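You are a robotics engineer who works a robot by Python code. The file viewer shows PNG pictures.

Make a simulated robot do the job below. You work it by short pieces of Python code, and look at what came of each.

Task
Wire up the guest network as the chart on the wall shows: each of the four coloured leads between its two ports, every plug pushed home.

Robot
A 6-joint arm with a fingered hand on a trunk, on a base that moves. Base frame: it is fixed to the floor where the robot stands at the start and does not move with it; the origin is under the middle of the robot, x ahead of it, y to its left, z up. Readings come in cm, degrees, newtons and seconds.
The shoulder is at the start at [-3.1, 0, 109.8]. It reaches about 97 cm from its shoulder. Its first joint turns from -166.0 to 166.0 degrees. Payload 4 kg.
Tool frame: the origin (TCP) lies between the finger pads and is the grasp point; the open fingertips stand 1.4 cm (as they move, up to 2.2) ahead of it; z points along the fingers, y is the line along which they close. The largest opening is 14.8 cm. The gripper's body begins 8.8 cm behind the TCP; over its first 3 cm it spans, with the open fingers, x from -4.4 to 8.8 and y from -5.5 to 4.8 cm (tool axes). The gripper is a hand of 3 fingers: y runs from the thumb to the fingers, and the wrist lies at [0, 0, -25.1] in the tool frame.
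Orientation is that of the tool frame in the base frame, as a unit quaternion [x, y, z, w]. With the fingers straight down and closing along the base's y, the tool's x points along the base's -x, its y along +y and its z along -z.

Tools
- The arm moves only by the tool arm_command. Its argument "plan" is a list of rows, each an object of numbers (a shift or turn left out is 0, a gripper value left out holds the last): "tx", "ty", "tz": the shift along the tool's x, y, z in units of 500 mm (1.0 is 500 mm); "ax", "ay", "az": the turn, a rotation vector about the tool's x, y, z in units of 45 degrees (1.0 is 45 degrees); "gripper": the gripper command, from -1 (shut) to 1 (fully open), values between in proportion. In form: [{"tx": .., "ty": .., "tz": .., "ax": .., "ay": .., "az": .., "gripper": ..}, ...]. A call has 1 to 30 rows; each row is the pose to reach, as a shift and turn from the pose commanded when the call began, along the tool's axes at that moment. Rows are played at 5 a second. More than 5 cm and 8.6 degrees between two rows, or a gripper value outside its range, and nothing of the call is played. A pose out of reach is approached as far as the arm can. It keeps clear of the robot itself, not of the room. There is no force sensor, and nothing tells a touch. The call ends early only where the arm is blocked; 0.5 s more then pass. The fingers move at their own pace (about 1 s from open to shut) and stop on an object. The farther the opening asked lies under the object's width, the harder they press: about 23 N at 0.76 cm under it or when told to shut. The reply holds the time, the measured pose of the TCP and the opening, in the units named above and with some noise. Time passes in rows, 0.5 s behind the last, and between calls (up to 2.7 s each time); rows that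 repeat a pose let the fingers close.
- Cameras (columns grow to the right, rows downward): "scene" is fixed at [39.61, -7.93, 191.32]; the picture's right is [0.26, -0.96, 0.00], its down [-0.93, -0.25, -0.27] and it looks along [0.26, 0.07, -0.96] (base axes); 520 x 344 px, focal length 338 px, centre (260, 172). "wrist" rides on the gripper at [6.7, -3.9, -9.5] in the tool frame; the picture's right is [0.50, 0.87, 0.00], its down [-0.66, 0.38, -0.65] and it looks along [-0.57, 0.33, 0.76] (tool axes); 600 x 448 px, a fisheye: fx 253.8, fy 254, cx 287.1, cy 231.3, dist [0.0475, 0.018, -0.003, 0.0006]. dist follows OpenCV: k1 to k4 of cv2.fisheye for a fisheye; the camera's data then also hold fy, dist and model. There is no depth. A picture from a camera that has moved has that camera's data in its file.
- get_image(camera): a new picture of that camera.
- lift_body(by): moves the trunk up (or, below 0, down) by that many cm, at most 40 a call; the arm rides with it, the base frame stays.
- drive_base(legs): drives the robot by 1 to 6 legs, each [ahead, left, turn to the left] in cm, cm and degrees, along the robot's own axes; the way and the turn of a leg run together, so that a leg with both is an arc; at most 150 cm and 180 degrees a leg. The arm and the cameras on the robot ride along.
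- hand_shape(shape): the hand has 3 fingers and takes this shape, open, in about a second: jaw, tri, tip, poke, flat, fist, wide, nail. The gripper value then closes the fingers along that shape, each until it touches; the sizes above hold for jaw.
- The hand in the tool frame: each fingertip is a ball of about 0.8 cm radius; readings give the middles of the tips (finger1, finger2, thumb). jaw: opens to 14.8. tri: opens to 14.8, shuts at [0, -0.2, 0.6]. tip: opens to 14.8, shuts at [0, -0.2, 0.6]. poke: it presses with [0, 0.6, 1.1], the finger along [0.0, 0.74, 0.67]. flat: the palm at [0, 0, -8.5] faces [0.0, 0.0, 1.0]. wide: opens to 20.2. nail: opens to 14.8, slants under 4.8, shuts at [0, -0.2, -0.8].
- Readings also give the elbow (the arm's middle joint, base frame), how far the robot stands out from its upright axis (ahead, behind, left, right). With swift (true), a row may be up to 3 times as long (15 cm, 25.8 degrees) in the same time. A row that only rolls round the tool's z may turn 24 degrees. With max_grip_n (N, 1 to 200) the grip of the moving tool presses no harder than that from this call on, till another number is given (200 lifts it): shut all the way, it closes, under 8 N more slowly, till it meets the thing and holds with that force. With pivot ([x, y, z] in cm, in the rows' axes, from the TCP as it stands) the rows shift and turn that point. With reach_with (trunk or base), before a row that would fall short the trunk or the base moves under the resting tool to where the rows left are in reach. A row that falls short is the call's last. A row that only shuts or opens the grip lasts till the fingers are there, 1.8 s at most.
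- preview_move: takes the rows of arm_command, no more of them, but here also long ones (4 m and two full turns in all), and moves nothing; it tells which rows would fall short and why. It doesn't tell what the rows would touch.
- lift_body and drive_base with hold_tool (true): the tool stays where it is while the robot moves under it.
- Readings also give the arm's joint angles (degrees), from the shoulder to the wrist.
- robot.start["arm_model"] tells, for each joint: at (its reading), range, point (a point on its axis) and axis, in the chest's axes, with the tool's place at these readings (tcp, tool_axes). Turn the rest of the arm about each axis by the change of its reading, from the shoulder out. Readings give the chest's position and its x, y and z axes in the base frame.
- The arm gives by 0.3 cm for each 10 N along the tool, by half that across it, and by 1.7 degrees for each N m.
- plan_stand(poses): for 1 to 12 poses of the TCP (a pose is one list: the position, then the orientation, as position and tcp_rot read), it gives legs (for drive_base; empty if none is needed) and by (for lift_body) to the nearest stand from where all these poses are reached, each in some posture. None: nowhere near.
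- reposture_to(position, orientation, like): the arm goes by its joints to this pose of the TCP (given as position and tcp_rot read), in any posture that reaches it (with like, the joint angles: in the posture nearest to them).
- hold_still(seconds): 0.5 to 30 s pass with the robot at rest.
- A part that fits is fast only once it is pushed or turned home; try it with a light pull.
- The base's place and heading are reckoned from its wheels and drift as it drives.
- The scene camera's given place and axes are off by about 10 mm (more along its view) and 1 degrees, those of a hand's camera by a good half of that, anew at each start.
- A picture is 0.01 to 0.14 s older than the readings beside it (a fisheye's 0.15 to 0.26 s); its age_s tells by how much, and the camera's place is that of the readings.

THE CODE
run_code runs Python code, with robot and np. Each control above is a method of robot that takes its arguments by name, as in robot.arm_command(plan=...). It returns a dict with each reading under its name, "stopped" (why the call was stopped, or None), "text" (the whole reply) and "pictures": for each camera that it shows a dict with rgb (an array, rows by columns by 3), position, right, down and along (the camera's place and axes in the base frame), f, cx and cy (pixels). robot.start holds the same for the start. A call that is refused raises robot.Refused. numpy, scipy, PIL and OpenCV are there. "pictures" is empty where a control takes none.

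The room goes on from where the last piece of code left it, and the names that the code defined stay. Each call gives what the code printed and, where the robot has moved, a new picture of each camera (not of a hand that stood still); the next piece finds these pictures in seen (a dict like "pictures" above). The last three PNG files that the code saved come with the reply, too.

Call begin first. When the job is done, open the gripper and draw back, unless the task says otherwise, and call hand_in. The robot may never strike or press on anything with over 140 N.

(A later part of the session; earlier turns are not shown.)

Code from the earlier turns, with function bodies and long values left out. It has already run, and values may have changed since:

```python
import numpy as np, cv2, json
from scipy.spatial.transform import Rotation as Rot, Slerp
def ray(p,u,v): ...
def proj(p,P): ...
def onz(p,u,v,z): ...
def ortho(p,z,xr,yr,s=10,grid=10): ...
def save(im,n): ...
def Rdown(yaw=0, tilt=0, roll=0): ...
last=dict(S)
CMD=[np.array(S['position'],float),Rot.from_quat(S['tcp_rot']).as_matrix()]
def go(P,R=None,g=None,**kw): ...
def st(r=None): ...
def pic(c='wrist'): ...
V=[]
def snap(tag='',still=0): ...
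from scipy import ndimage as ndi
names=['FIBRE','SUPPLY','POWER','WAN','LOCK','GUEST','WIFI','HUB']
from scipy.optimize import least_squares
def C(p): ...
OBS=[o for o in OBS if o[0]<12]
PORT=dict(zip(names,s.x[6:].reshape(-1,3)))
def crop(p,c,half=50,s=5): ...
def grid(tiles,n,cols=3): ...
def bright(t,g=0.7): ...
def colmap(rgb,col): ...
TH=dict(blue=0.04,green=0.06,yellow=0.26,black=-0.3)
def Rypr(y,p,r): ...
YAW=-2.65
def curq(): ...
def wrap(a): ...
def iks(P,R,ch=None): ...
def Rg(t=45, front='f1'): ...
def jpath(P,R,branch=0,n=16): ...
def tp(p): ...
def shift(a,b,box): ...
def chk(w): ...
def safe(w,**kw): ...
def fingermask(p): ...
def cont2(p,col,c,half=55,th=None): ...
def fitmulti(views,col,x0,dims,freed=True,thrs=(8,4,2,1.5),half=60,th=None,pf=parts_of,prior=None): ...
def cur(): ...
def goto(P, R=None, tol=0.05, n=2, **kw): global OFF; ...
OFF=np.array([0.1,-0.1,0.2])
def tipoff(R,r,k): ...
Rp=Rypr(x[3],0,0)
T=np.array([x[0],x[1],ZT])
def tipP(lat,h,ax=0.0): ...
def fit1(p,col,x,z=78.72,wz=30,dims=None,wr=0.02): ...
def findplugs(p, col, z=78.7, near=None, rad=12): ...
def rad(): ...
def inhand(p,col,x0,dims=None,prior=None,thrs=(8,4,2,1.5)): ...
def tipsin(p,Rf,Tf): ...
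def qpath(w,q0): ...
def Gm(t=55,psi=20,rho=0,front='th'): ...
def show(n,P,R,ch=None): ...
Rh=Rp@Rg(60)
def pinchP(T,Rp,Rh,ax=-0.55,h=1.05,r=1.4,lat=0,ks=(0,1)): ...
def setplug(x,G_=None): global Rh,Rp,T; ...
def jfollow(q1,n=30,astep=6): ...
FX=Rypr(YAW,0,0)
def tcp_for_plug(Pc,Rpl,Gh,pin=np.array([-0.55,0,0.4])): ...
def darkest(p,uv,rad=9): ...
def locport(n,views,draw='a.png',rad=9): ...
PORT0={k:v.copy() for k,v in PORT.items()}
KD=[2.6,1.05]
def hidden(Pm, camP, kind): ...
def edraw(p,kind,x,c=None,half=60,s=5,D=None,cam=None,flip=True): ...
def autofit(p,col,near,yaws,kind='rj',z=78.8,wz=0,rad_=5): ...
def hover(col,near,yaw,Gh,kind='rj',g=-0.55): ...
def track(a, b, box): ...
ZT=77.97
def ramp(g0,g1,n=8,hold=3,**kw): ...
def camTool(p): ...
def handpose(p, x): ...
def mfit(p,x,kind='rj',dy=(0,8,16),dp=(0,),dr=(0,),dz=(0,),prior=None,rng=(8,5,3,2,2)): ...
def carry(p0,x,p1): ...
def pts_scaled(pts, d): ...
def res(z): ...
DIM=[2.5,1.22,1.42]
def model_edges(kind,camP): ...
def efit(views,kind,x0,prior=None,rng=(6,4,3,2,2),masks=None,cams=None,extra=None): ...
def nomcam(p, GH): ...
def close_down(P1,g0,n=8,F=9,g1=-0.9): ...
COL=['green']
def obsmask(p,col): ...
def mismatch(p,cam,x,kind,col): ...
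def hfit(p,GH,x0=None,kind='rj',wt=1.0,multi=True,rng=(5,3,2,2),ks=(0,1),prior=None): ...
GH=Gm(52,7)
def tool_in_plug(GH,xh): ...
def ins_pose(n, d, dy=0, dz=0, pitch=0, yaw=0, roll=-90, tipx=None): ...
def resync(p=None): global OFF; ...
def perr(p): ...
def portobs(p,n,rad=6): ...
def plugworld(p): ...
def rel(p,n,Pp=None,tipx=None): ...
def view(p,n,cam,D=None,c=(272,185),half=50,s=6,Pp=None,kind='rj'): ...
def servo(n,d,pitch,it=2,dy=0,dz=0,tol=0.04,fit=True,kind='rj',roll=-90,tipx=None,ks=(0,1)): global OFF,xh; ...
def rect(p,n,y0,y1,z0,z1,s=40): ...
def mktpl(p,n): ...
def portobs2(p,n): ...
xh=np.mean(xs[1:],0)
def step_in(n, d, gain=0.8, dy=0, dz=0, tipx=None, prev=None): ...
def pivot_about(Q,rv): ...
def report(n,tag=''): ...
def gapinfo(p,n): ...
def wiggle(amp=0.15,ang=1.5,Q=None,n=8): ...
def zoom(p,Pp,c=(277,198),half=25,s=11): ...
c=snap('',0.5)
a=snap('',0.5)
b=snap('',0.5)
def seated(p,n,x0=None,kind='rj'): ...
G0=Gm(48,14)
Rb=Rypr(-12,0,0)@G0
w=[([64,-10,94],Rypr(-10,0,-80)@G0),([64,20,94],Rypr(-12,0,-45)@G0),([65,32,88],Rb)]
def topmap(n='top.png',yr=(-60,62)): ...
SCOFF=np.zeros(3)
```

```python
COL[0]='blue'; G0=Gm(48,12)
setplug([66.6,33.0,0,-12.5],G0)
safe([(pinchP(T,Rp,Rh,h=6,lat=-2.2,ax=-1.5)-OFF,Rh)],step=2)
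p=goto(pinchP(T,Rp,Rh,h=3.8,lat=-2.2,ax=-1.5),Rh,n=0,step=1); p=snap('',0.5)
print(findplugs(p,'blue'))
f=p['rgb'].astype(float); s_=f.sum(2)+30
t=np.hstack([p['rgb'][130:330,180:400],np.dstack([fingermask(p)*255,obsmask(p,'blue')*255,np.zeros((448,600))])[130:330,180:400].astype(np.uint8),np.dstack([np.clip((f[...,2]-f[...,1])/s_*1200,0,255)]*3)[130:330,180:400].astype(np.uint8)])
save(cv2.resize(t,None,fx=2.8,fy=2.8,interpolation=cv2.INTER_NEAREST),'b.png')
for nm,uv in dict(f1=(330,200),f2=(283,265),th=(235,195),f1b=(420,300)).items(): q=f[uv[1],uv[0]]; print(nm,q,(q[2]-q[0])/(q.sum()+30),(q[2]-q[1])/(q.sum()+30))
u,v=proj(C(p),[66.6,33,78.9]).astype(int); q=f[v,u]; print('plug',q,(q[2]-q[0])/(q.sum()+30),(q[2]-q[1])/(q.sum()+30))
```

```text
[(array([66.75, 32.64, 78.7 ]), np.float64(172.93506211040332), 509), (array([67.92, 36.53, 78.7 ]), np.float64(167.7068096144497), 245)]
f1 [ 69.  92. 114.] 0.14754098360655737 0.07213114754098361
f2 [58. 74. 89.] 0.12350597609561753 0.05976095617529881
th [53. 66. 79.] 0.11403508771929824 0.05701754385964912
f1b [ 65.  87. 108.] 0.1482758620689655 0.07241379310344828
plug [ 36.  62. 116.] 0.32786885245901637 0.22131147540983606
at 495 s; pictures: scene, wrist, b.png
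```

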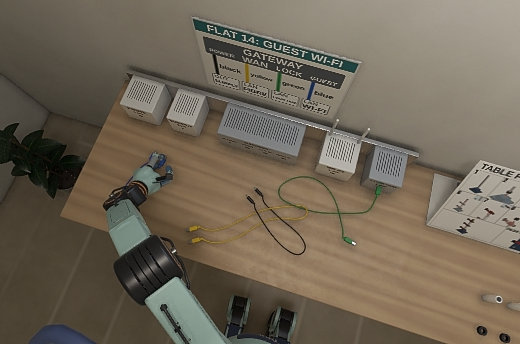

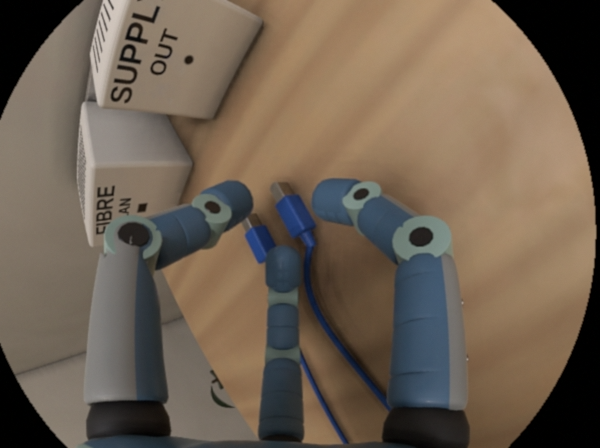

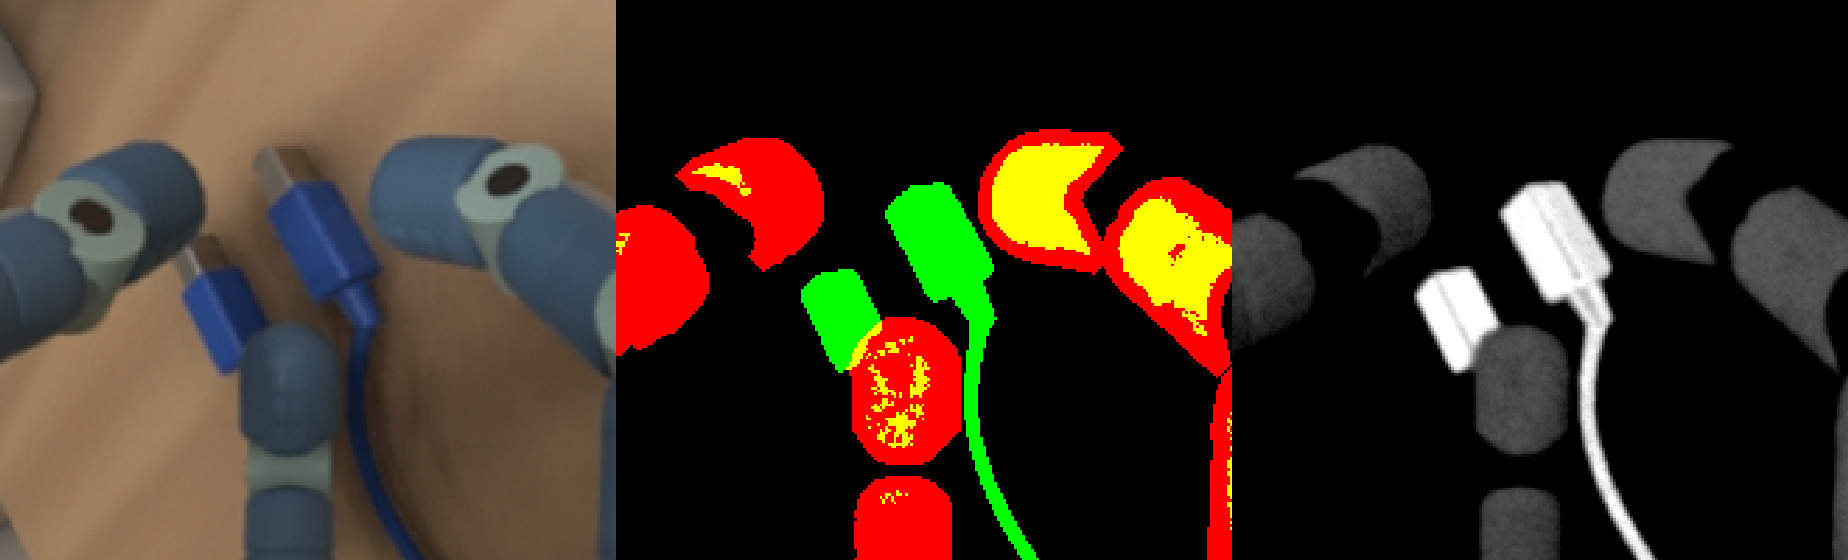

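```python
_cm=colmap
def colmap(rgb,col):
    f=rgb.astype(np.float32); s=f.sum(2)+30
    if col=='blue': return (f[...,2]-f[...,1])/s
    return _cm(rgb,col)
TH['blue']=0.085
def obsmask(p,col): return colmap(p['rgb'],col)>dict(green=0.05,yellow=0.24,blue=0.1,black=-0.2)[col]
def findplugs(p,col,z=78.7,near=None,rad=12,th=5.0):
    if p.get('fm') is None: p['fm']=fingermask(p)
    m=obsmask(p,col)&~p['fm']; d=ndi.distance_transform_edt(m); L,n=ndi.label(d>th); out=[]
    for i in range(1,n+1):
        v,u=np.nonzero(L==i)
        if len(u)<25: continue
        Q=np.array([onz(C(p),a,b,z) for a,b in zip(u[::3],v[::3])]); c=Q.mean(0)
        if near is not None and np.linalg.norm((c-near)[:2])>rad: continue
        w,U=np.linalg.eigh(np.cov(Q[:,:2].T)); out.append((c,np.degrees(np.arctan2(U[1,1],U[0,1])),len(u)))
    return out
def descend(x,Gh,ax=-0.6,lat=0.05,kind='rj',ks=(0,1),zc=0.71):
    setplug(x,Gh)
    goto(pinchP(T,Rp,Rh,h=3.2,ax=ax,lat=lat,ks=ks),Rh,n=0,step=1)
    a=goto(pinchP(T,Rp,Rh,h=1.6,ax=ax,lat=lat,ks=ks),Rh,n=1,step=0.4)
    x4,e,D=mfit(a,x,kind,dy=(0,-5,5),prior=[0,0,3,0.01,0.1,0.01],rng=(6,4,3,2)); print('down',x4,e['n'],e['med'],'offset',Rp.T@(x4[:3]-T)); print(tipsin(a,Rypr(x4[3],0,0),x4[:3]))
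    return a,x4,D
x,e,D=autofit(p,'blue',T,[-12.5],z=ZT+0.7,wz=3); print(x,e)
a,x4,D4=descend(x,G0)
grid([edraw(p,'rj',x,(285,220),70,5,D[0]),edraw(a,'rj',x4,(285,220),70,5,D4[0])],'a.png',2)
```

```text
[ 66.77  32.51  78.82 -15.11  -2.71   2.05] {'med': 0.25, 'n': 141, 'N': 153, 'sd': array([0.03, 0.04, 0.05, 0.85, 1.09, 1.04])}
down [ 66.79  32.5   78.67 -14.64  -2.34   2.53] 129 0.24 offset [ 0.03 -0.01  0.7 ]
[[-0.38 -2.18  0.48]
 [-1.26  1.98  0.52]
 [ 1.57  0.41  3.16]]
at 498 s; pictures: scene, wrist, a.png
```

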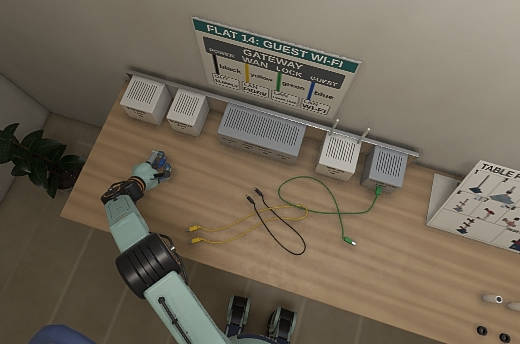

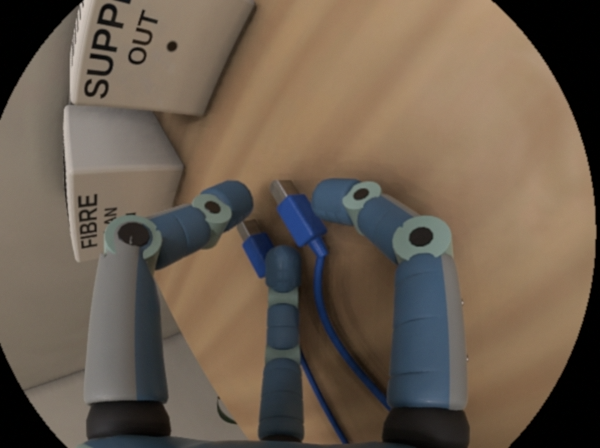

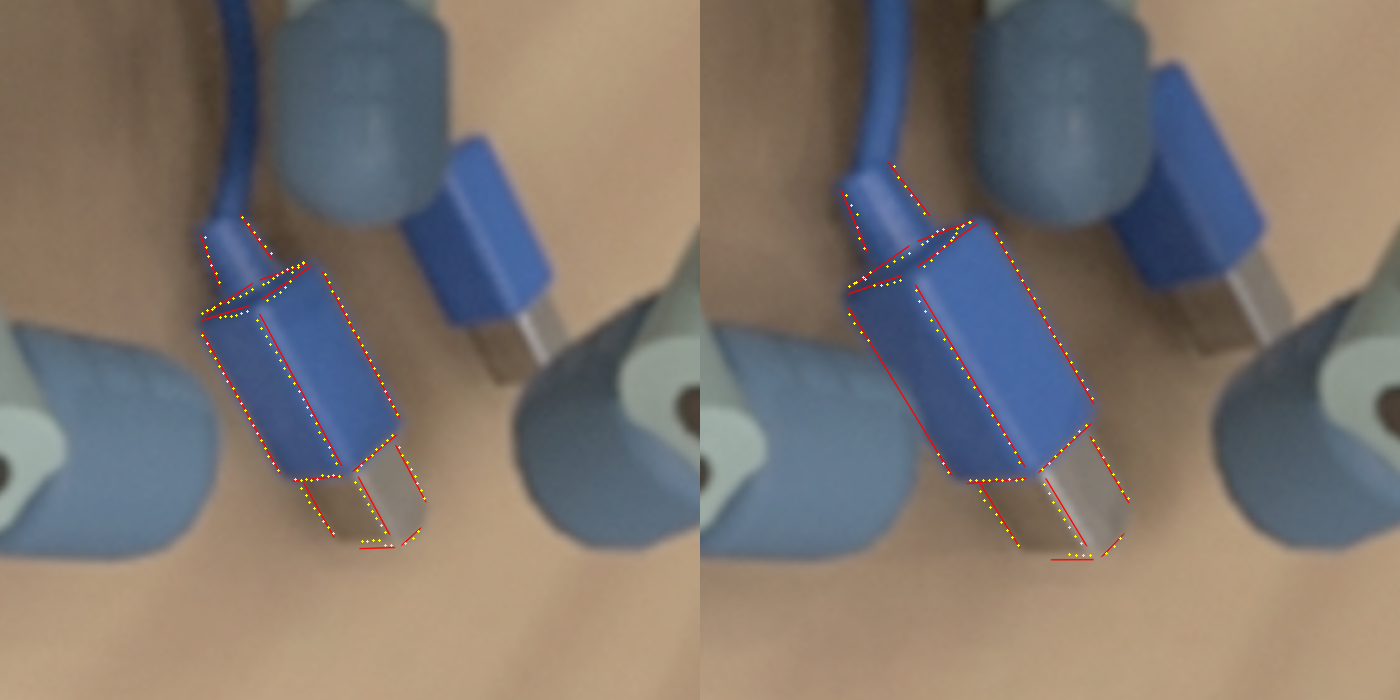

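```python
def grasp(x4,Gh,ax=-0.65,lat=0.08,h=1.0,F=10,g0=-0.55,ks=(0,1),kind='rj'):
    global xh
    setplug(x4,Gh)
    go(pinchP(T,Rp,Rh,h=h+0.35,ax=ax,lat=lat,ks=ks)-OFF,Rh)
    close_down(pinchP(T,Rp,Rh,h=h,ax=ax,lat=lat,ks=ks)-OFF,g0,F=F); b=snap('',0.5)
    go(CMD[0]+[0,0,1.2],step=0.3); c=snap('',0.5); tl=[]
    for q in(b,c):
        xh,e,D,cam=hfit(q,GH,kind=kind,ks=ks); print(last['grip_width'],xh,e); tl.append(edraw(q,kind,xh,(285,220),60,6,D[0],cam))
    grid(tl,'a.png',2)
GH=Gm(52,7); X0=[0.2,0.05,0.4,0,-3,2]
grasp(x4,G0)
```

```text
1.69 [ 0.22  0.01  0.46  3.07 -0.73 -7.12] {'med': 0.21, 'n': 54, 'N': 58, 'mis': 112, 'tips': [[-0.68, -1.17, 0.11], [-0.74, 1.2, 0.39], [-0.03, -0.04, 1.36]], 'psi,rho,t': [4.0, 7.2, 51.8]}
1.69 [ 0.27  0.09  0.42  3.72 -4.21  5.61] {'med': 0.16, 'n': 53, 'N': 56, 'mis': 113, 'tips': [[-0.74, -1.18, 0.46], [-0.76, 1.19, 0.21], [-0.0, 0.19, 1.39]], 'psi,rho,t': [3.3, -5.4, 47.5]}
at 504 s; pictures: scene, wrist, a.png
```

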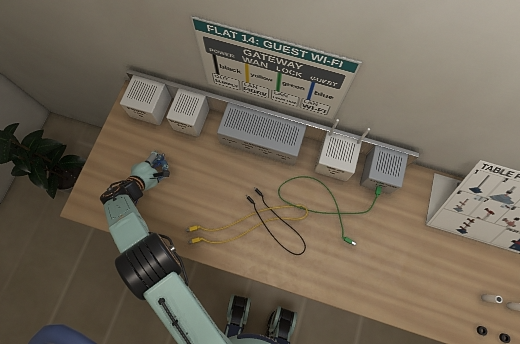

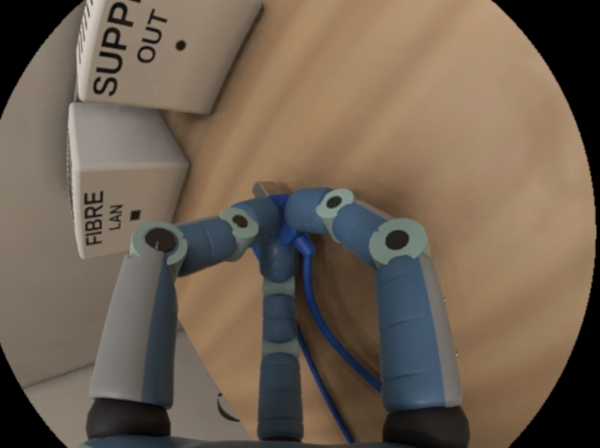

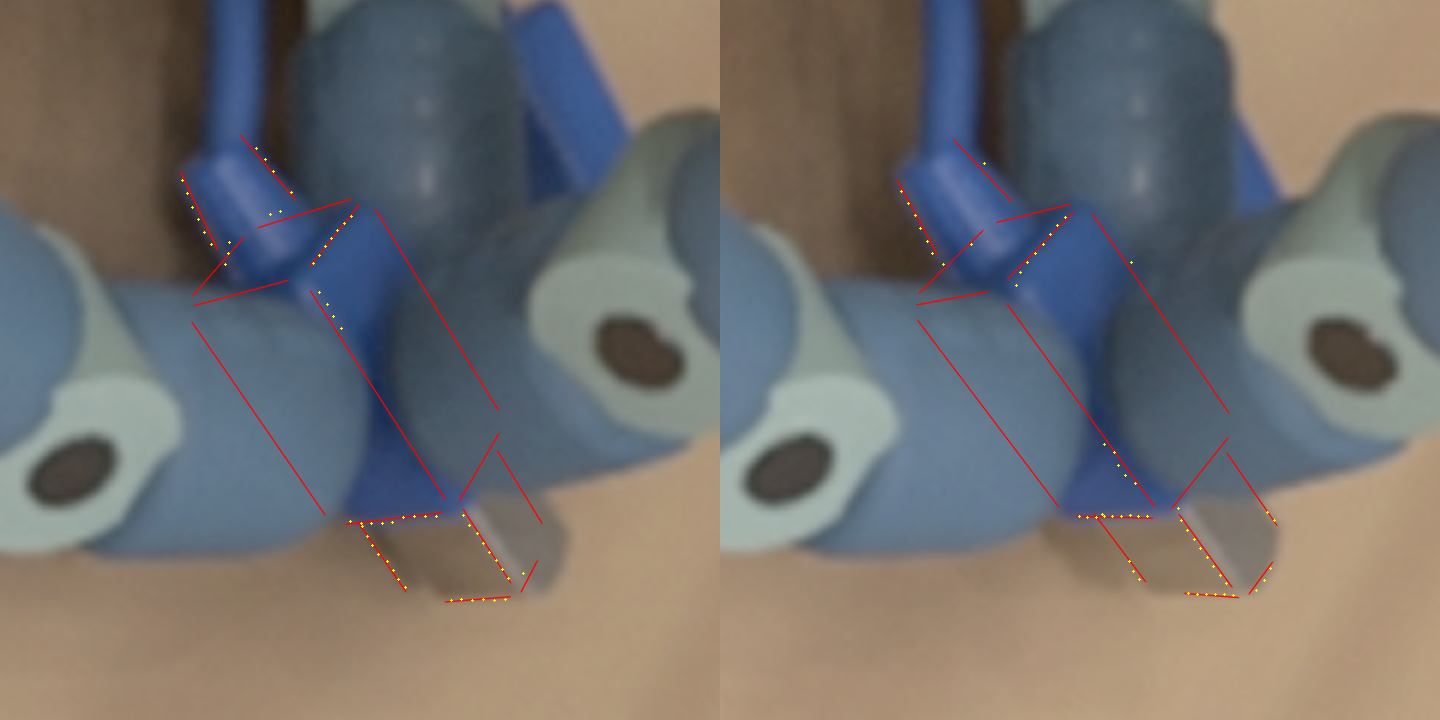

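```python
_hfit=hfit
def hfit(p,GH,x0=None,kind='rj',wt=1.0,multi=True,rng=(5,3,2,2),ks=(0,1),prior=None):
    cam,o=nomcam(p,GH); tips=o+p['tips']@GH.T
    def ex(x):
        q=(tips-x[:3])@Rypr(*x[3:]); return np.r_[np.full(6,wt*(q[ks[0],1]+q[ks[1],1])/2/0.1),np.full(4,(x[5]-1.0)/6)]
    x0=np.array(X0 if x0 is None else x0,float)
    starts=[np.zeros(6)]+([np.array(s,float) for s in([.15,0,0,0,0,0],[-.15,0,0,0,0,0],[0,0,.15,0,0,0],[0,0,-.15,0,0,0],[0,0,0,5,0,0],[0,0,0,-5,0,0],[0,0,0,0,5,0],[0,0,0,0,-5,0])] if multi else [])
    R_=[]
    for s in starts:
        r=efit([p],kind,x0+s,cams=[cam],extra=ex,rng=rng,prior=prior)
        r[1]['mis']=mismatch(p,cam,r[0],kind,COL[0]); R_.append((r[1]['n']-r[1]['mis']/6,r))
    x,e,D=max(R_,key=lambda a:a[0])[1]; e['tips']=((tips-x[:3])@Rypr(*x[3:])).round(2).tolist()
    Gq=Rypr(*x[3:]).T@GH@Rdown(90).T; y,pt,ro=Rot.from_matrix(Gq).as_euler('ZXY',degrees=True); e['psi,rho,t']=np.array([y,pt,-ro]).round(1).tolist(); e.pop('sd')
    return x,e,D,cam
xh=np.array([0.25,0.05,0.44,3.4,-3,1])
SH=PORT['HUB']-PORT0['HUB']
for n in names[:-1]: PORT[n]=PORT0[n]+SH
o,Gt=tool_in_plug(GH,xh)
P,R=ins_pose('GUEST',6,0,4,pitch=4)
w=[(CMD[0]+[-2,-2,7],CMD[1]),([63,12,89],Rypr(-12,0,-45)@Gt),([63,-8,88],Rypr(-5,2,-85)@Gt),(P-OFF,R)]
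safe(w,step=2,astep=5); resync(snap('',0.7)); st()
def portsurvey(n,pitch=4,roll=-90,tipx=None):
    L=[]
    for d,dy,dz in[(6,0,4),(8,-4,2.5),(7,4,2),(3,0,3.5),(4,-2,1.2),(3.5,0,0.6)]:
        P,R=ins_pose(n,d,dy,dz,pitch,roll=roll,tipx=tipx); safe([(P-OFF,R)],step=1.5); L.append(snap('',0.5))
    return L
L=portsurvey('GUEST'); Pn=locport('GUEST',L,'b.png')
xs=[hfit(q,GH,xh,multi=(i==0)) for i,q in enumerate(L)]
for x in xs: print(x[0],x[1]['n'],x[1]['mis'],x[1]['psi,rho,t'])
grid([edraw(L[i],'rj',xs[i][0],(285,215),50,6,xs[i][2][0],xs[i][3],flip=False) for i in(0,3,5)],'a.png',3)
```

```text
t 511.1 P [68.12 -6.74 87.18] err [-0.11 -0.02 -0.1 ] rot err [0.   0.   0.02] w 1.32 tips [[1.15, 0.32, 0.44], [-1.3, 0.3, 0.42], [0.01, -0.65, 0.17]] J [-32.8, 57.1, 0.0, 104.0, -103.4, 86.8, -107.5] base [15.43, -15.31, 0.0]
GUEST [77.77 -8.49 82.73] shift [ 0.37 -0.32 -0.24] [0.03 0.07 0.07 0.04 0.12 0.05]
[ 0.34  0.13  0.34  2.31 -3.15  1.34] 52 107 [4.7, -1.1, 48.8]
[ 0.33  0.11  0.34  1.61 -3.45  0.64] 54 134 [5.4, -0.3, 48.5]
[ 0.35  0.13  0.33  2.78 -2.13  0.88] 56 115 [4.2, -0.7, 49.8]
[ 0.34  0.11  0.33  2.56 -1.64 -1.12] 57 107 [4.4, 1.2, 50.5]
[ 0.33  0.11  0.34  2.49 -1.78 -0.68] 55 104 [4.5, 0.8, 50.3]
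[ 0.36  0.14  0.32  3.07 -1.46  1.13] 53 101 [3.9, -1.0, 50.5]
at 520 s; pictures: scene, wrist, b.png, a.png
```

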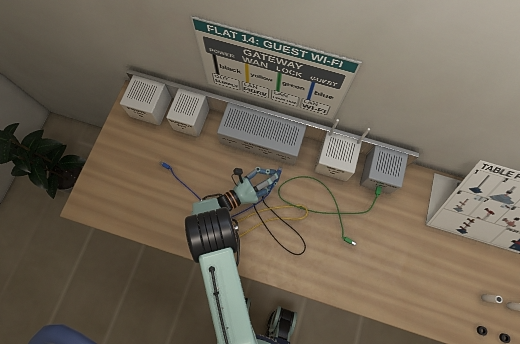

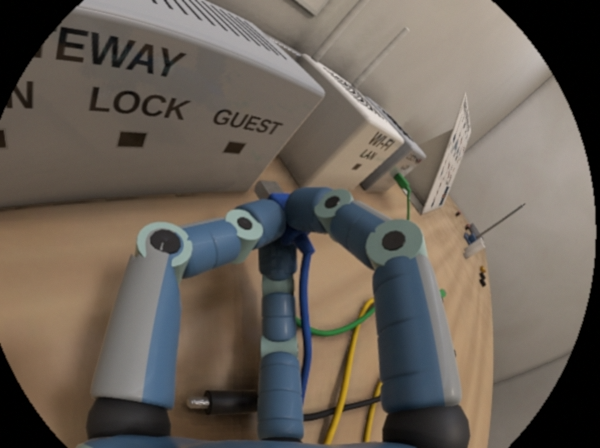

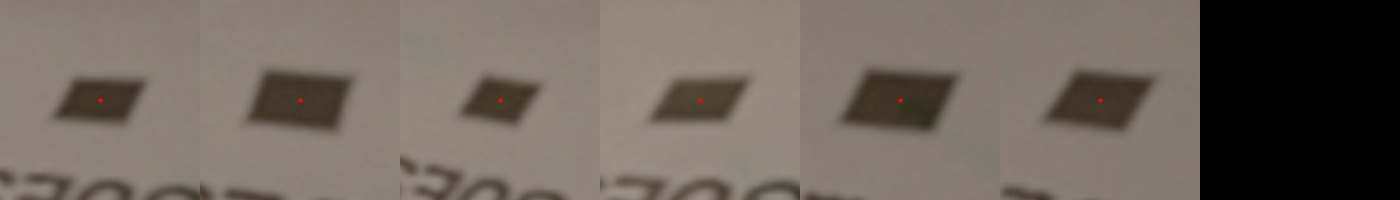

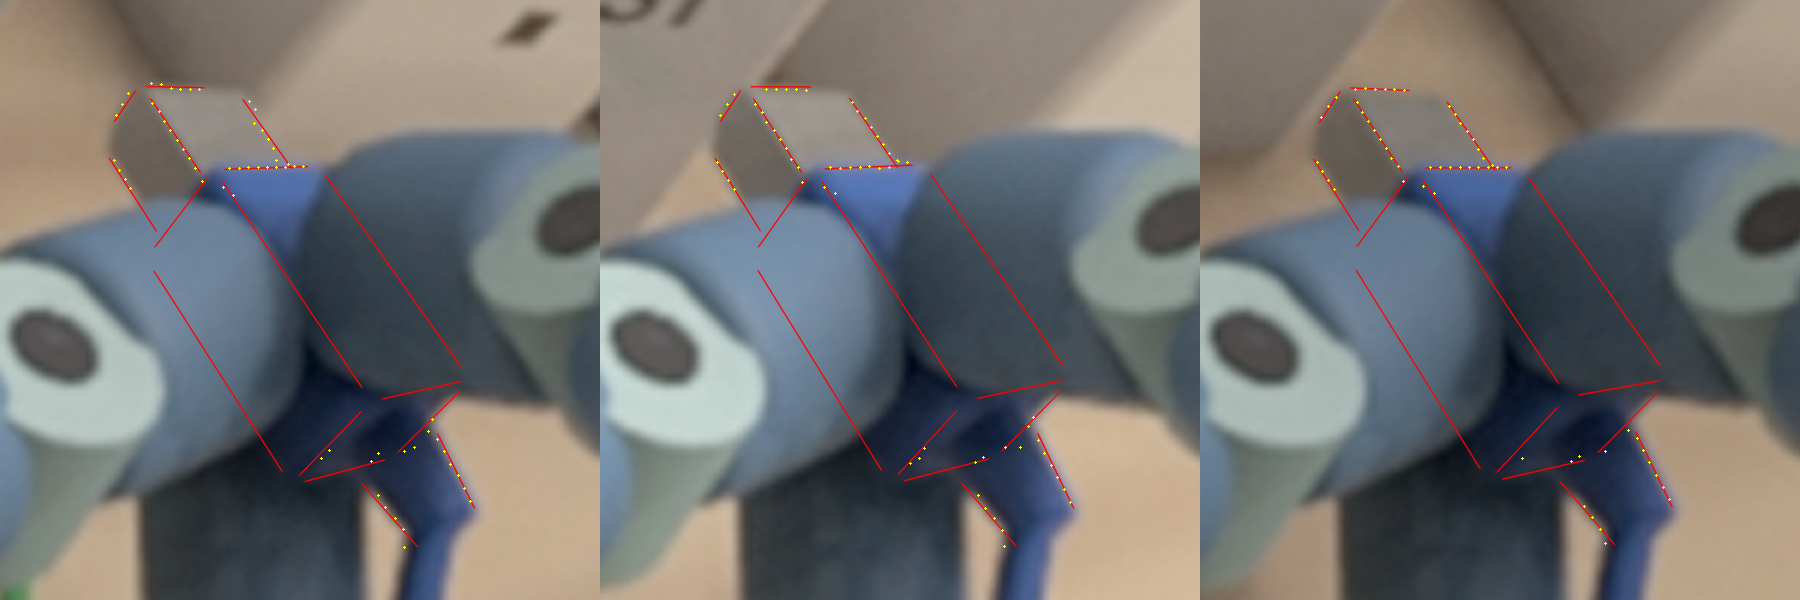

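```python
def facepts(P0,y0,y1,z0,z1,s):
    ys=y1-(np.arange(int((y1-y0)*s))+.5)/s; zs=z1-(np.arange(int((z1-z0)*s))+.5)/s
    Z,Y=np.meshgrid(zs,ys,indexing='ij'); return P0+Y[...,None]*FX[:,1]+Z[...,None]*FX[:,2]
def occl(p):
    if p.get('oc') is None:
        f=p['rgb'].astype(float); s=f.sum(2)+30; m=((f[...,2]-f[...,0])/s>0.03)|((f[...,1]-f[...,0])/s>0.025)
        m=ndi.binary_opening(m,iterations=2); m=ndi.binary_fill_holes(ndi.binary_closing(m,iterations=5)); p['oc']=ndi.binary_dilation(m,iterations=5)
    return p['oc']
def rect2(p,Pw,s=20):
    uv=proj(C(p),Pw).astype(np.float32); g=np.log(cv2.remap(p['rgb'].astype(np.float32).mean(2),uv[...,0],uv[...,1],cv2.INTER_LINEAR,borderMode=cv2.BORDER_REPLICATE).clip(8))
    ok=(cv2.remap(occl(p).astype(np.float32),uv[...,0],uv[...,1],cv2.INTER_LINEAR,borderValue=1)<0.1)
    w=ok.astype(np.float32); hp=cv2.GaussianBlur(g,(0,0),0.07*s)-cv2.GaussianBlur(g*w,(0,0),0.4*s)/(cv2.GaussianBlur(w,(0,0),0.4*s)+1e-4)
    return hp,ok
REG=dict(HUB=(-4.9,4.9),WIFI=(-4.5,4.5),FIBRE=(-4.5,4.5),SUPPLY=(-4.2,4.2),GUEST=(-2.8,14),LOCK=(-3,14),WAN=(-8,9),POWER=(-9,2.8))
SRC=dict(HUB=(3,4,2),WIFI=(2,4,3),FIBRE=(12,11,9,14),SUPPLY=(12,14,11,18),GUEST=(1,0,20,6),LOCK=(1,0,19,8),WAN=(0,1,8,19),POWER=(0,8,18,1))
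FT={}
for n in names:
    Pw=facepts(PORT0[n],*REG[n],-0.9,4.7,20); FT[n]=[]
    for i in SRC[n]:
        # centre each source picture on its own sighting of the port
        ob=[c for j,m,c in OBS if j==i and m==n]; d=np.zeros(3)
        if ob:
            o,r_=ray(C(V[i]),*ob[0]); d=o+r_*((PORT0[n]-o)@r_)-PORT0[n]
        FT[n].append(rect2(V[i],Pw+d))
    H=np.array([h for h,_ in FT[n]]); W=np.array([k for _,k in FT[n]]).astype(float)*np.array([1,.5,.3,.3])[:len(H),None,None]
    FT[n]=((H*W).sum(0)/(W.sum(0)+1e-6),W.sum(0)>0)
def facefit(p,n,P1=None,skip_port=False):
    Tm,Tok=FT[n]; P1=PORT[n] if P1 is None else P1; base=facepts(np.zeros(3),*REG[n],-0.9,4.7,20); Tok=Tok.copy()
    if skip_port: Tok&=~((np.abs(base@FX[:,1])<2.2)&(base[...,2]<0.95))
    Tok&=ndi.binary_dilation(Tm<-0.12,iterations=4)
    o=C(p)['position']; d=(P1-o)/np.linalg.norm(P1-o); a=np.cross(d,[0,0,1]); a/=np.linalg.norm(a); b=np.cross(d,a); B=np.stack([a,b,d],1)
    def score(t):
        h,ok=rect2(p,base+P1+B@t); m=ok&Tok; return np.corrcoef(h[m],Tm[m])[0,1]
    t=max((np.array([u,v,0]) for u in np.arange(-.45,.46,.15) for v in np.arange(-.4,.41,.1)),key=score)
    for _ in range(2):
        h,ok=rect2(p,base+P1+B@t); m=ndi.binary_erosion(ok,iterations=3)&Tok; k=(h[m]@Tm[m])/(h[m]@h[m])
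        t=least_squares(lambda t:k*rect2(p,base+P1+B@t)[0][m]-Tm[m],t+1e-3,diff_step=None,jac=lambda t:np.stack([(k*rect2(p,base+P1+B@(t+e))[0][m]-k*rect2(p,base+P1+B@(t-e))[0][m])/0.04 for e in np.eye(3)*0.02],1),loss='soft_l1',f_scale=0.1,max_nfev=10).x
    return P1+B@t,score(t),t
save(np.vstack([np.pad(np.clip(160+FT[n][0]*200,0,255).astype(np.uint8),((2,2),(0,350-FT[n][0].shape[1]))) for n in names]),'a.png')
for q in L: print(facefit(q,'GUEST'))
print('HUB check',PORT['HUB'])
hub=[q for q in V if q['tag']=='dry']
for q in hub[1:9:2]: print(facefit(q,'HUB'))
```

```text
(array([77.71, -8.4 , 82.85]), np.float64(0.8431598461393448), array([-0.01, -0.13,  0.38]))
(array([77.6 , -8.44, 82.77]), np.float64(0.7195259711132325), array([0.17, 0.01, 0.35]))
(array([77.61, -8.4 , 82.83]), np.float64(0.9270376964744215), array([ 0.01, -0.02,  0.34]))
(array([77.65, -8.39, 82.92]), np.float64(0.9179990277212038), array([-0.03, -0.17,  0.28]))
(array([77.75, -8.35, 82.88]), np.float64(0.8148410517416325), array([-0.07, -0.14,  0.36]))
(array([77.63, -8.38, 82.79]), np.float64(0.7852802803583661), array([-0.02, -0.  ,  0.36]))
HUB check [ 75.87 -41.56  82.94]
(array([ 76.01, -41.65,  82.82]), np.float64(0.94429810224645), array([-0.03, -0.  ,  0.21]))
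(array([ 76.11, -41.82,  82.83]), np.float64(0.920226368778957), array([ 0.02, -0.1 ,  0.36]))
(array([ 76.03, -41.73,  82.86]), np.float64(0.923362669880803), array([ 0.02, -0.04,  0.25]))
(array([ 76.05, -41.71,  82.75]), np.float64(0.923419110971218), array([-0.02,  0.02,  0.3 ]))
at 520 s; pictures: a.png
```

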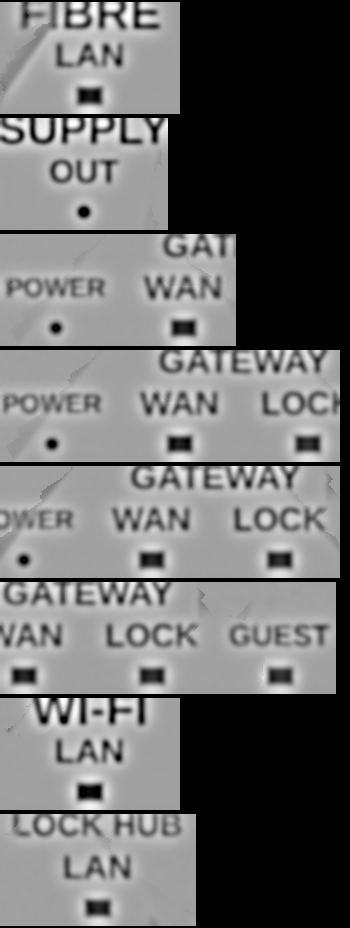

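```python
sv=[q for q in V if q['tag']=='' and np.linalg.norm(tp(q)[0]-PORT['HUB'])<7 and np.hypot(*q['tips'][0,:2])>1.7]
_me=model_edges; NONOSE=[False]
def model_edges(kind,camP):
    E=_me(kind,camP)
    return [e for e in E if min(e[0][0],e[1][0])<=(DIM[0] if kind=='rj' else KD[0])/2+0.005] if NONOSE[0] else E
NONOSE[0]=True
for q in sv:
    Pp,s_,t=facefit(q,'HUB',skip_port=True); x,e,D=efit([q],'rj',np.r_[Pp-FX@[1.28,0,0],YAW,0,-90],prior=[0,0,0,1,1,1],rng=(5,3,2,2))
    print(Pp,round(s_,2),'front rel port',FX.T@(x[:3]+Rypr(*x[3:])@[1.25,0,0]-Pp),x[3:],e['n'],e['sd'][:3])
NONOSE[0]=False
```

```text
[ 76.11 -41.83  82.79] 0.87 front rel port [-0.2   0.11  0.13] [ -1.54   0.1  -90.45] 70 [0.03 0.06 0.05]
[ 75.88 -41.81  82.84] 0.84 front rel port [-0.19  0.2   0.18] [ -2.48   0.22 -90.17] 66 [0.02 0.04 0.04]
[ 75.99 -41.74  82.81] 0.9 front rel port [-0.18  0.24  0.18] [ -2.47   0.52 -90.1 ] 61 [0.03 0.08 0.06]
[ 76.01 -41.75  82.94] 0.94 front rel port [-0.18  0.18  0.14] [ -2.1    0.2  -90.33] 78 [0.04 0.07 0.05]
at 520 s; pictures: none, as the robot has not moved
```

```python
def setport(n,L,bias=0.22):
    Q=[]
    for q in L:
        P1,s_,t=facefit(q,n); d=P1-C(q)['position']; Q.append(P1-bias*d/np.linalg.norm(d))
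    Q=np.array(Q); print(n,'mean',np.median(Q,0),'sd',Q.std(0)); PORT[n]=np.median(Q,0)
def align(n,pitch,F=18,kind='rj',roll=-90,tipx=None,ks=(0,1)):
    global xh
    ramp(-1,-1,1,hold=3,max_grip_n=F); q=snap('',1.0)
    xh,e,D,cam=hfit(q,GH,xh,kind=kind,ks=ks); print(xh,e); tl=[]; k0=len(V)
    for d in(2.2,1.2):
        p,cam=servo(n,d,pitch,it=1,tol=0.03,kind=kind,roll=roll,tipx=tipx,ks=ks); tl.append(view(p,n,cam,c=(265,175),kind=kind))
    mktpl(p,n); setport(n,V[k0:]+L[-2:])
    xs=np.array([hfit(q,GH,xh,multi=False,kind=kind,ks=ks)[0] for q in V[k0:]]); xh=np.median(xs,0); print('xh',xh,xs.std(0))
    p,Pp=step_in(n,0.5,tipx=tipx); p,Pp=step_in(n,0.25,tipx=tipx); tl.append(view(p,n,nomcam(p,GH)[0],Pp=Pp,c=(270,190),half=30,s=10,kind=kind))
    grid(tl,'a.png',3)
setport('GUEST',L); xh=np.median([x[0] for x in xs],0)
align('GUEST',3.5)
```

```text
GUEST mean [77.52 -8.26 82.95] sd [0.06 0.04 0.06]
[0.28 0.07 0.41 4.22 0.84 1.6 ] {'med': 0.24, 'n': 61, 'N': 64, 'mis': 118, 'tips': [[-0.64, -1.11, 0.43], [-0.81, 1.11, 0.33], [-0.32, 0.09, 1.16]], 'psi,rho,t': [2.8, -1.6, 52.8]}
d 2.2 tip [-2.22 -0.08 -0.03] ang [  0.31   3.84 -90.46] [2.1, -0.9, 52.7] 58 125
d 2.2 tip [-2.22  0.02 -0.  ] ang [  0.14   3.94 -90.4 ] [2.3, -1.3, 53.1] 60 116
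d 1.2 tip [-1.27  0.04 -0.01] ang [  0.08   3.58 -90.36] [2.1, -1.3, 52.9] 61 122
d 1.2 tip [-1.27  0.11  0.01] ang [ -0.06   3.63 -90.4 ] [2.0, -1.2, 53.1] 62 134
GUEST mean [77.56 -8.22 82.95] sd [0.1  0.06 0.07]
xh [0.3  0.08 0.42 4.78 0.89 1.24] [0.01 0.01 0.01 0.15 0.34 0.22]
d 0.5 tip [-0.41 -0.1  -0.04] ang [  0.15   3.61 -90.3 ] perr [ 0.1  -0.03  0.08] [-0.29 -0.03  0.08] 0.96
d 0.25 tip [-0.38 -0.04  0.04] ang [  0.12   3.62 -90.41] perr [0.06 0.02 0.12] [-0.41 -0.02  0.06] 0.95
at 527 s; pictures: scene, wrist, a.png
```

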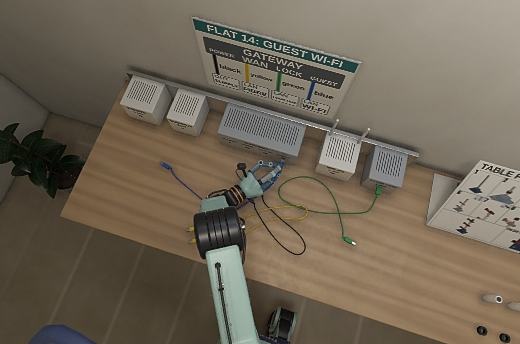

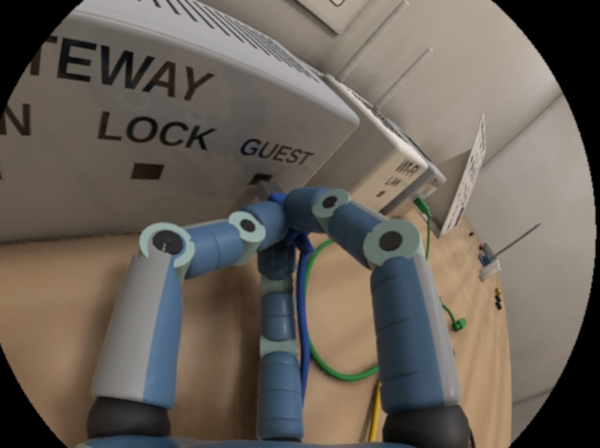

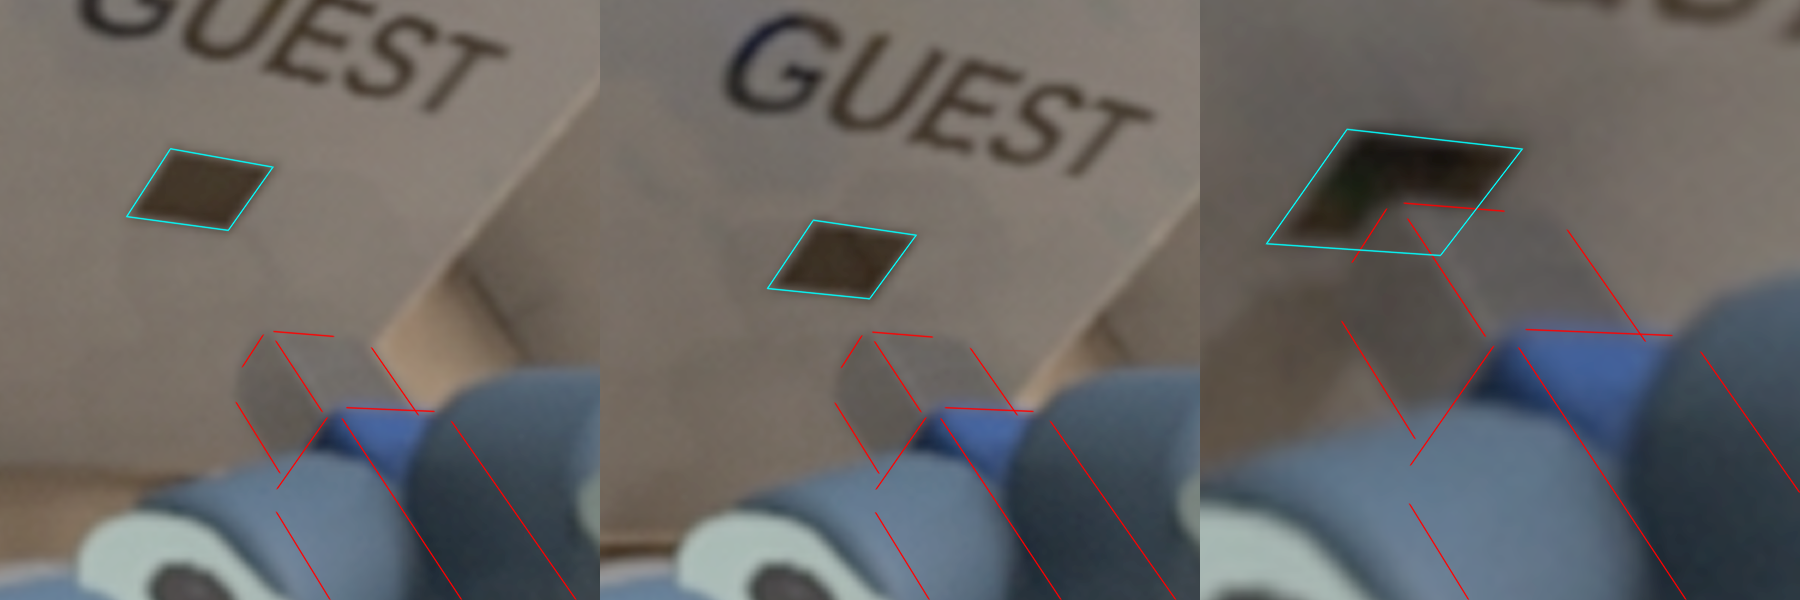

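```python
def push(n,target=1.4,maxload=0.42,nmax=14,tipx=None,amp=0.17,ang=1.5,zc=(277,198),show=6,stop_shallow=True):
    global E0
    tl=[]; load=0; r=rel(V[-1],n,portobs2(V[-1],n)[0],tipx)[0]; lp=0
    for k in range(nmax):
        if load<maxload:
            dy=-0.4*r[1] if r[0]<0.3 else -0.07*(load>0.12); dz=-0.4*r[2] if r[0]<0.3 else 0
            go(CMD[0]+FX@[0.2,dy,dz],step=0.1); act='push'
        if r[0]>0.35 and load>0.22: wiggle(amp,ang,PORT[n]+FX@[0.4,0,0]); act='wig'
        p=snap(); Pp,s_=portobs2(p,n); r,a_=rel(p,n,Pp,tipx); ep=FX.T@perr(p)[0]-E0; load=-ep[0]
        print(k,act,'tip',r,'err',ep,round(s_,2)); tl.append(zoom(p,Pp,zc))
        if r[0]>=target or(stop_shallow and load>0.3 and r[0]<0.3): break
    grid([tl[i] for i in np.unique(np.linspace(0,len(tl)-1,show).round().astype(int))],'a.png',3)
E0=np.mean([FX.T@(tp(q)[0]-q['cP']-OFF) for q in V[-4:]],0); print(E0)
push('GUEST')
```

```text
[0.05 0.06 0.04]
0 push tip [-0.14  0.04  0.  ] err [-0.06  0.01 -0.03] 0.96
1 push tip [ 0.08 -0.02 -0.01] err [-0.01 -0.03 -0.03] 0.95
2 push tip [0.18 0.09 0.03] err [-0.14  0.07 -0.01] 0.96
3 push tip [0.26 0.04 0.06] err [-0.18  0.08  0.07] 0.96
4 push tip [ 0.49 -0.03 -0.04] err [-0.19  0.09 -0.12] 0.94
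5 push tip [0.61 0.08 0.  ] err [-0.33  0.19 -0.02] 0.94
6 wig tip [0.82 0.1  0.02] err [-0.3   0.26  0.02] 0.89
7 wig tip [ 1.    0.06 -0.04] err [-0.31  0.28  0.  ] 0.89
8 wig tip [ 1.22  0.04 -0.02] err [-0.24  0.31  0.09] 0.91
9 wig tip [ 1.43 -0.05 -0.13] err [-0.35  0.29 -0.13] 0.87
at 553 s; pictures: scene, wrist, a.png
```

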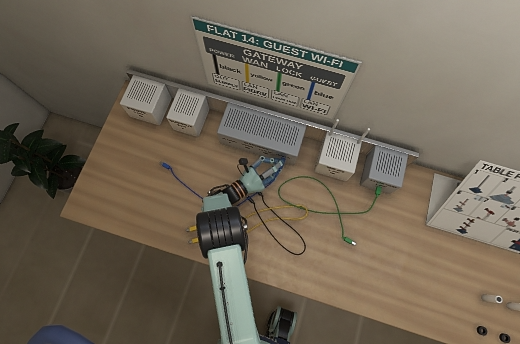

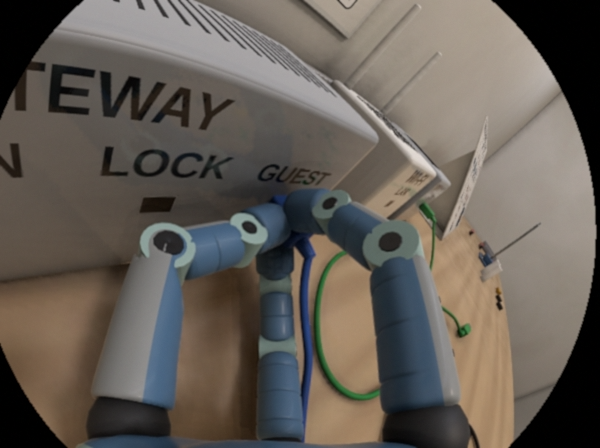

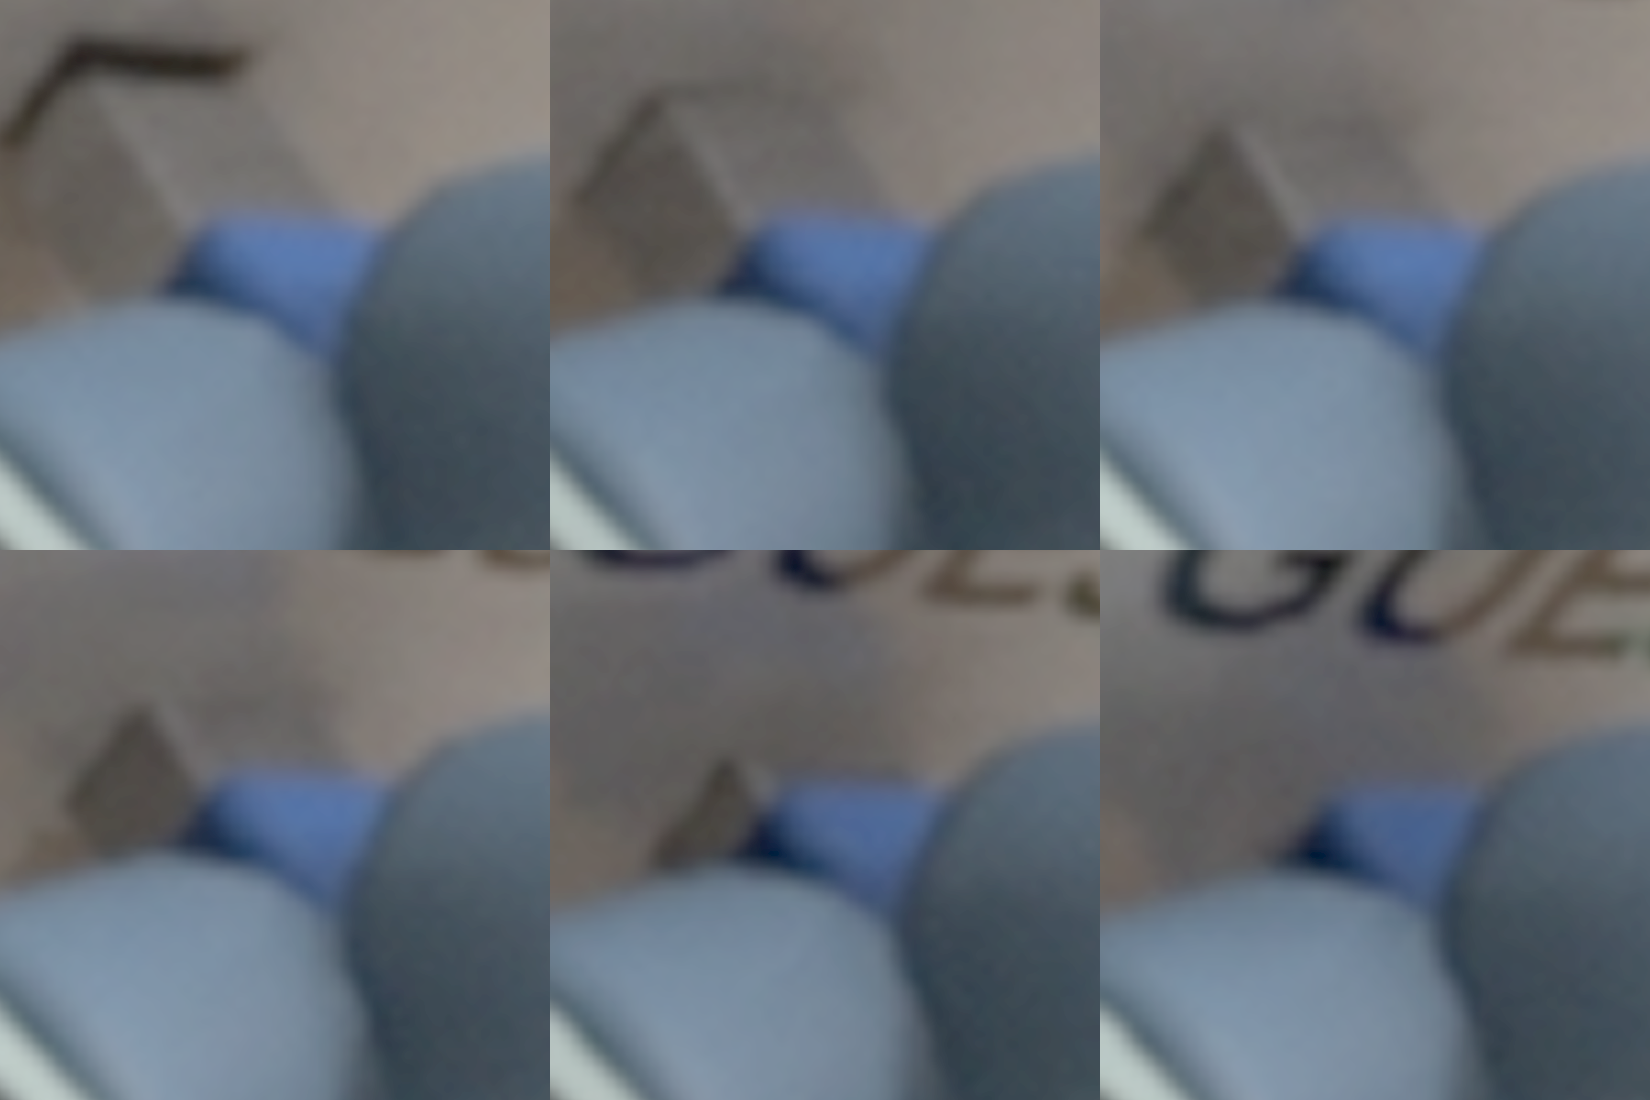

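```python
def rep(n,tag,tl,tipx=None,zc=(277,198)):
    p=snap(); Pp,s_=portobs2(p,n); r,a_=rel(p,n,Pp,tipx); ep=FX.T@perr(p)[0]-E0; print(tag,'tip',r,'err',ep,round(s_,2)); tl.append(zoom(p,Pp,zc)); return r,ep
tl=[]
go(CMD[0]+FX@[0.25,-0.05,0],step=0.1); wiggle(0.1,0); r,ep=rep('GUEST','push',tl)
go(CMD[0]+FX@(ep*[1,1,0]),step=0.15); r,ep=rep('GUEST','unload',tl)
for k in range(4):
    go(CMD[0]+FX@[-0.15,0.05,0],step=0.15); r,ep=rep('GUEST','pull',tl)
grid(tl,'a.png',3)
```

```text
push tip [ 1.47 -0.02 -0.13] err [-0.54  0.44 -0.2 ] 0.92
unload tip [ 1.31  0.11 -0.05] err [-0.23  0.09 -0.12] 0.9
pull tip [ 1.29  0.09 -0.02] err [-0.1   0.05 -0.13] 0.89
pull tip [ 1.25  0.11 -0.05] err [ 0.02  0.02 -0.16] 0.91
pull tip [ 1.25  0.06 -0.04] err [ 0.24 -0.09 -0.09] 0.92
pull tip [ 1.23  0.08 -0.08] err [ 0.34 -0.14 -0.11] 0.92
at 560 s; pictures: scene, wrist, a.png
```

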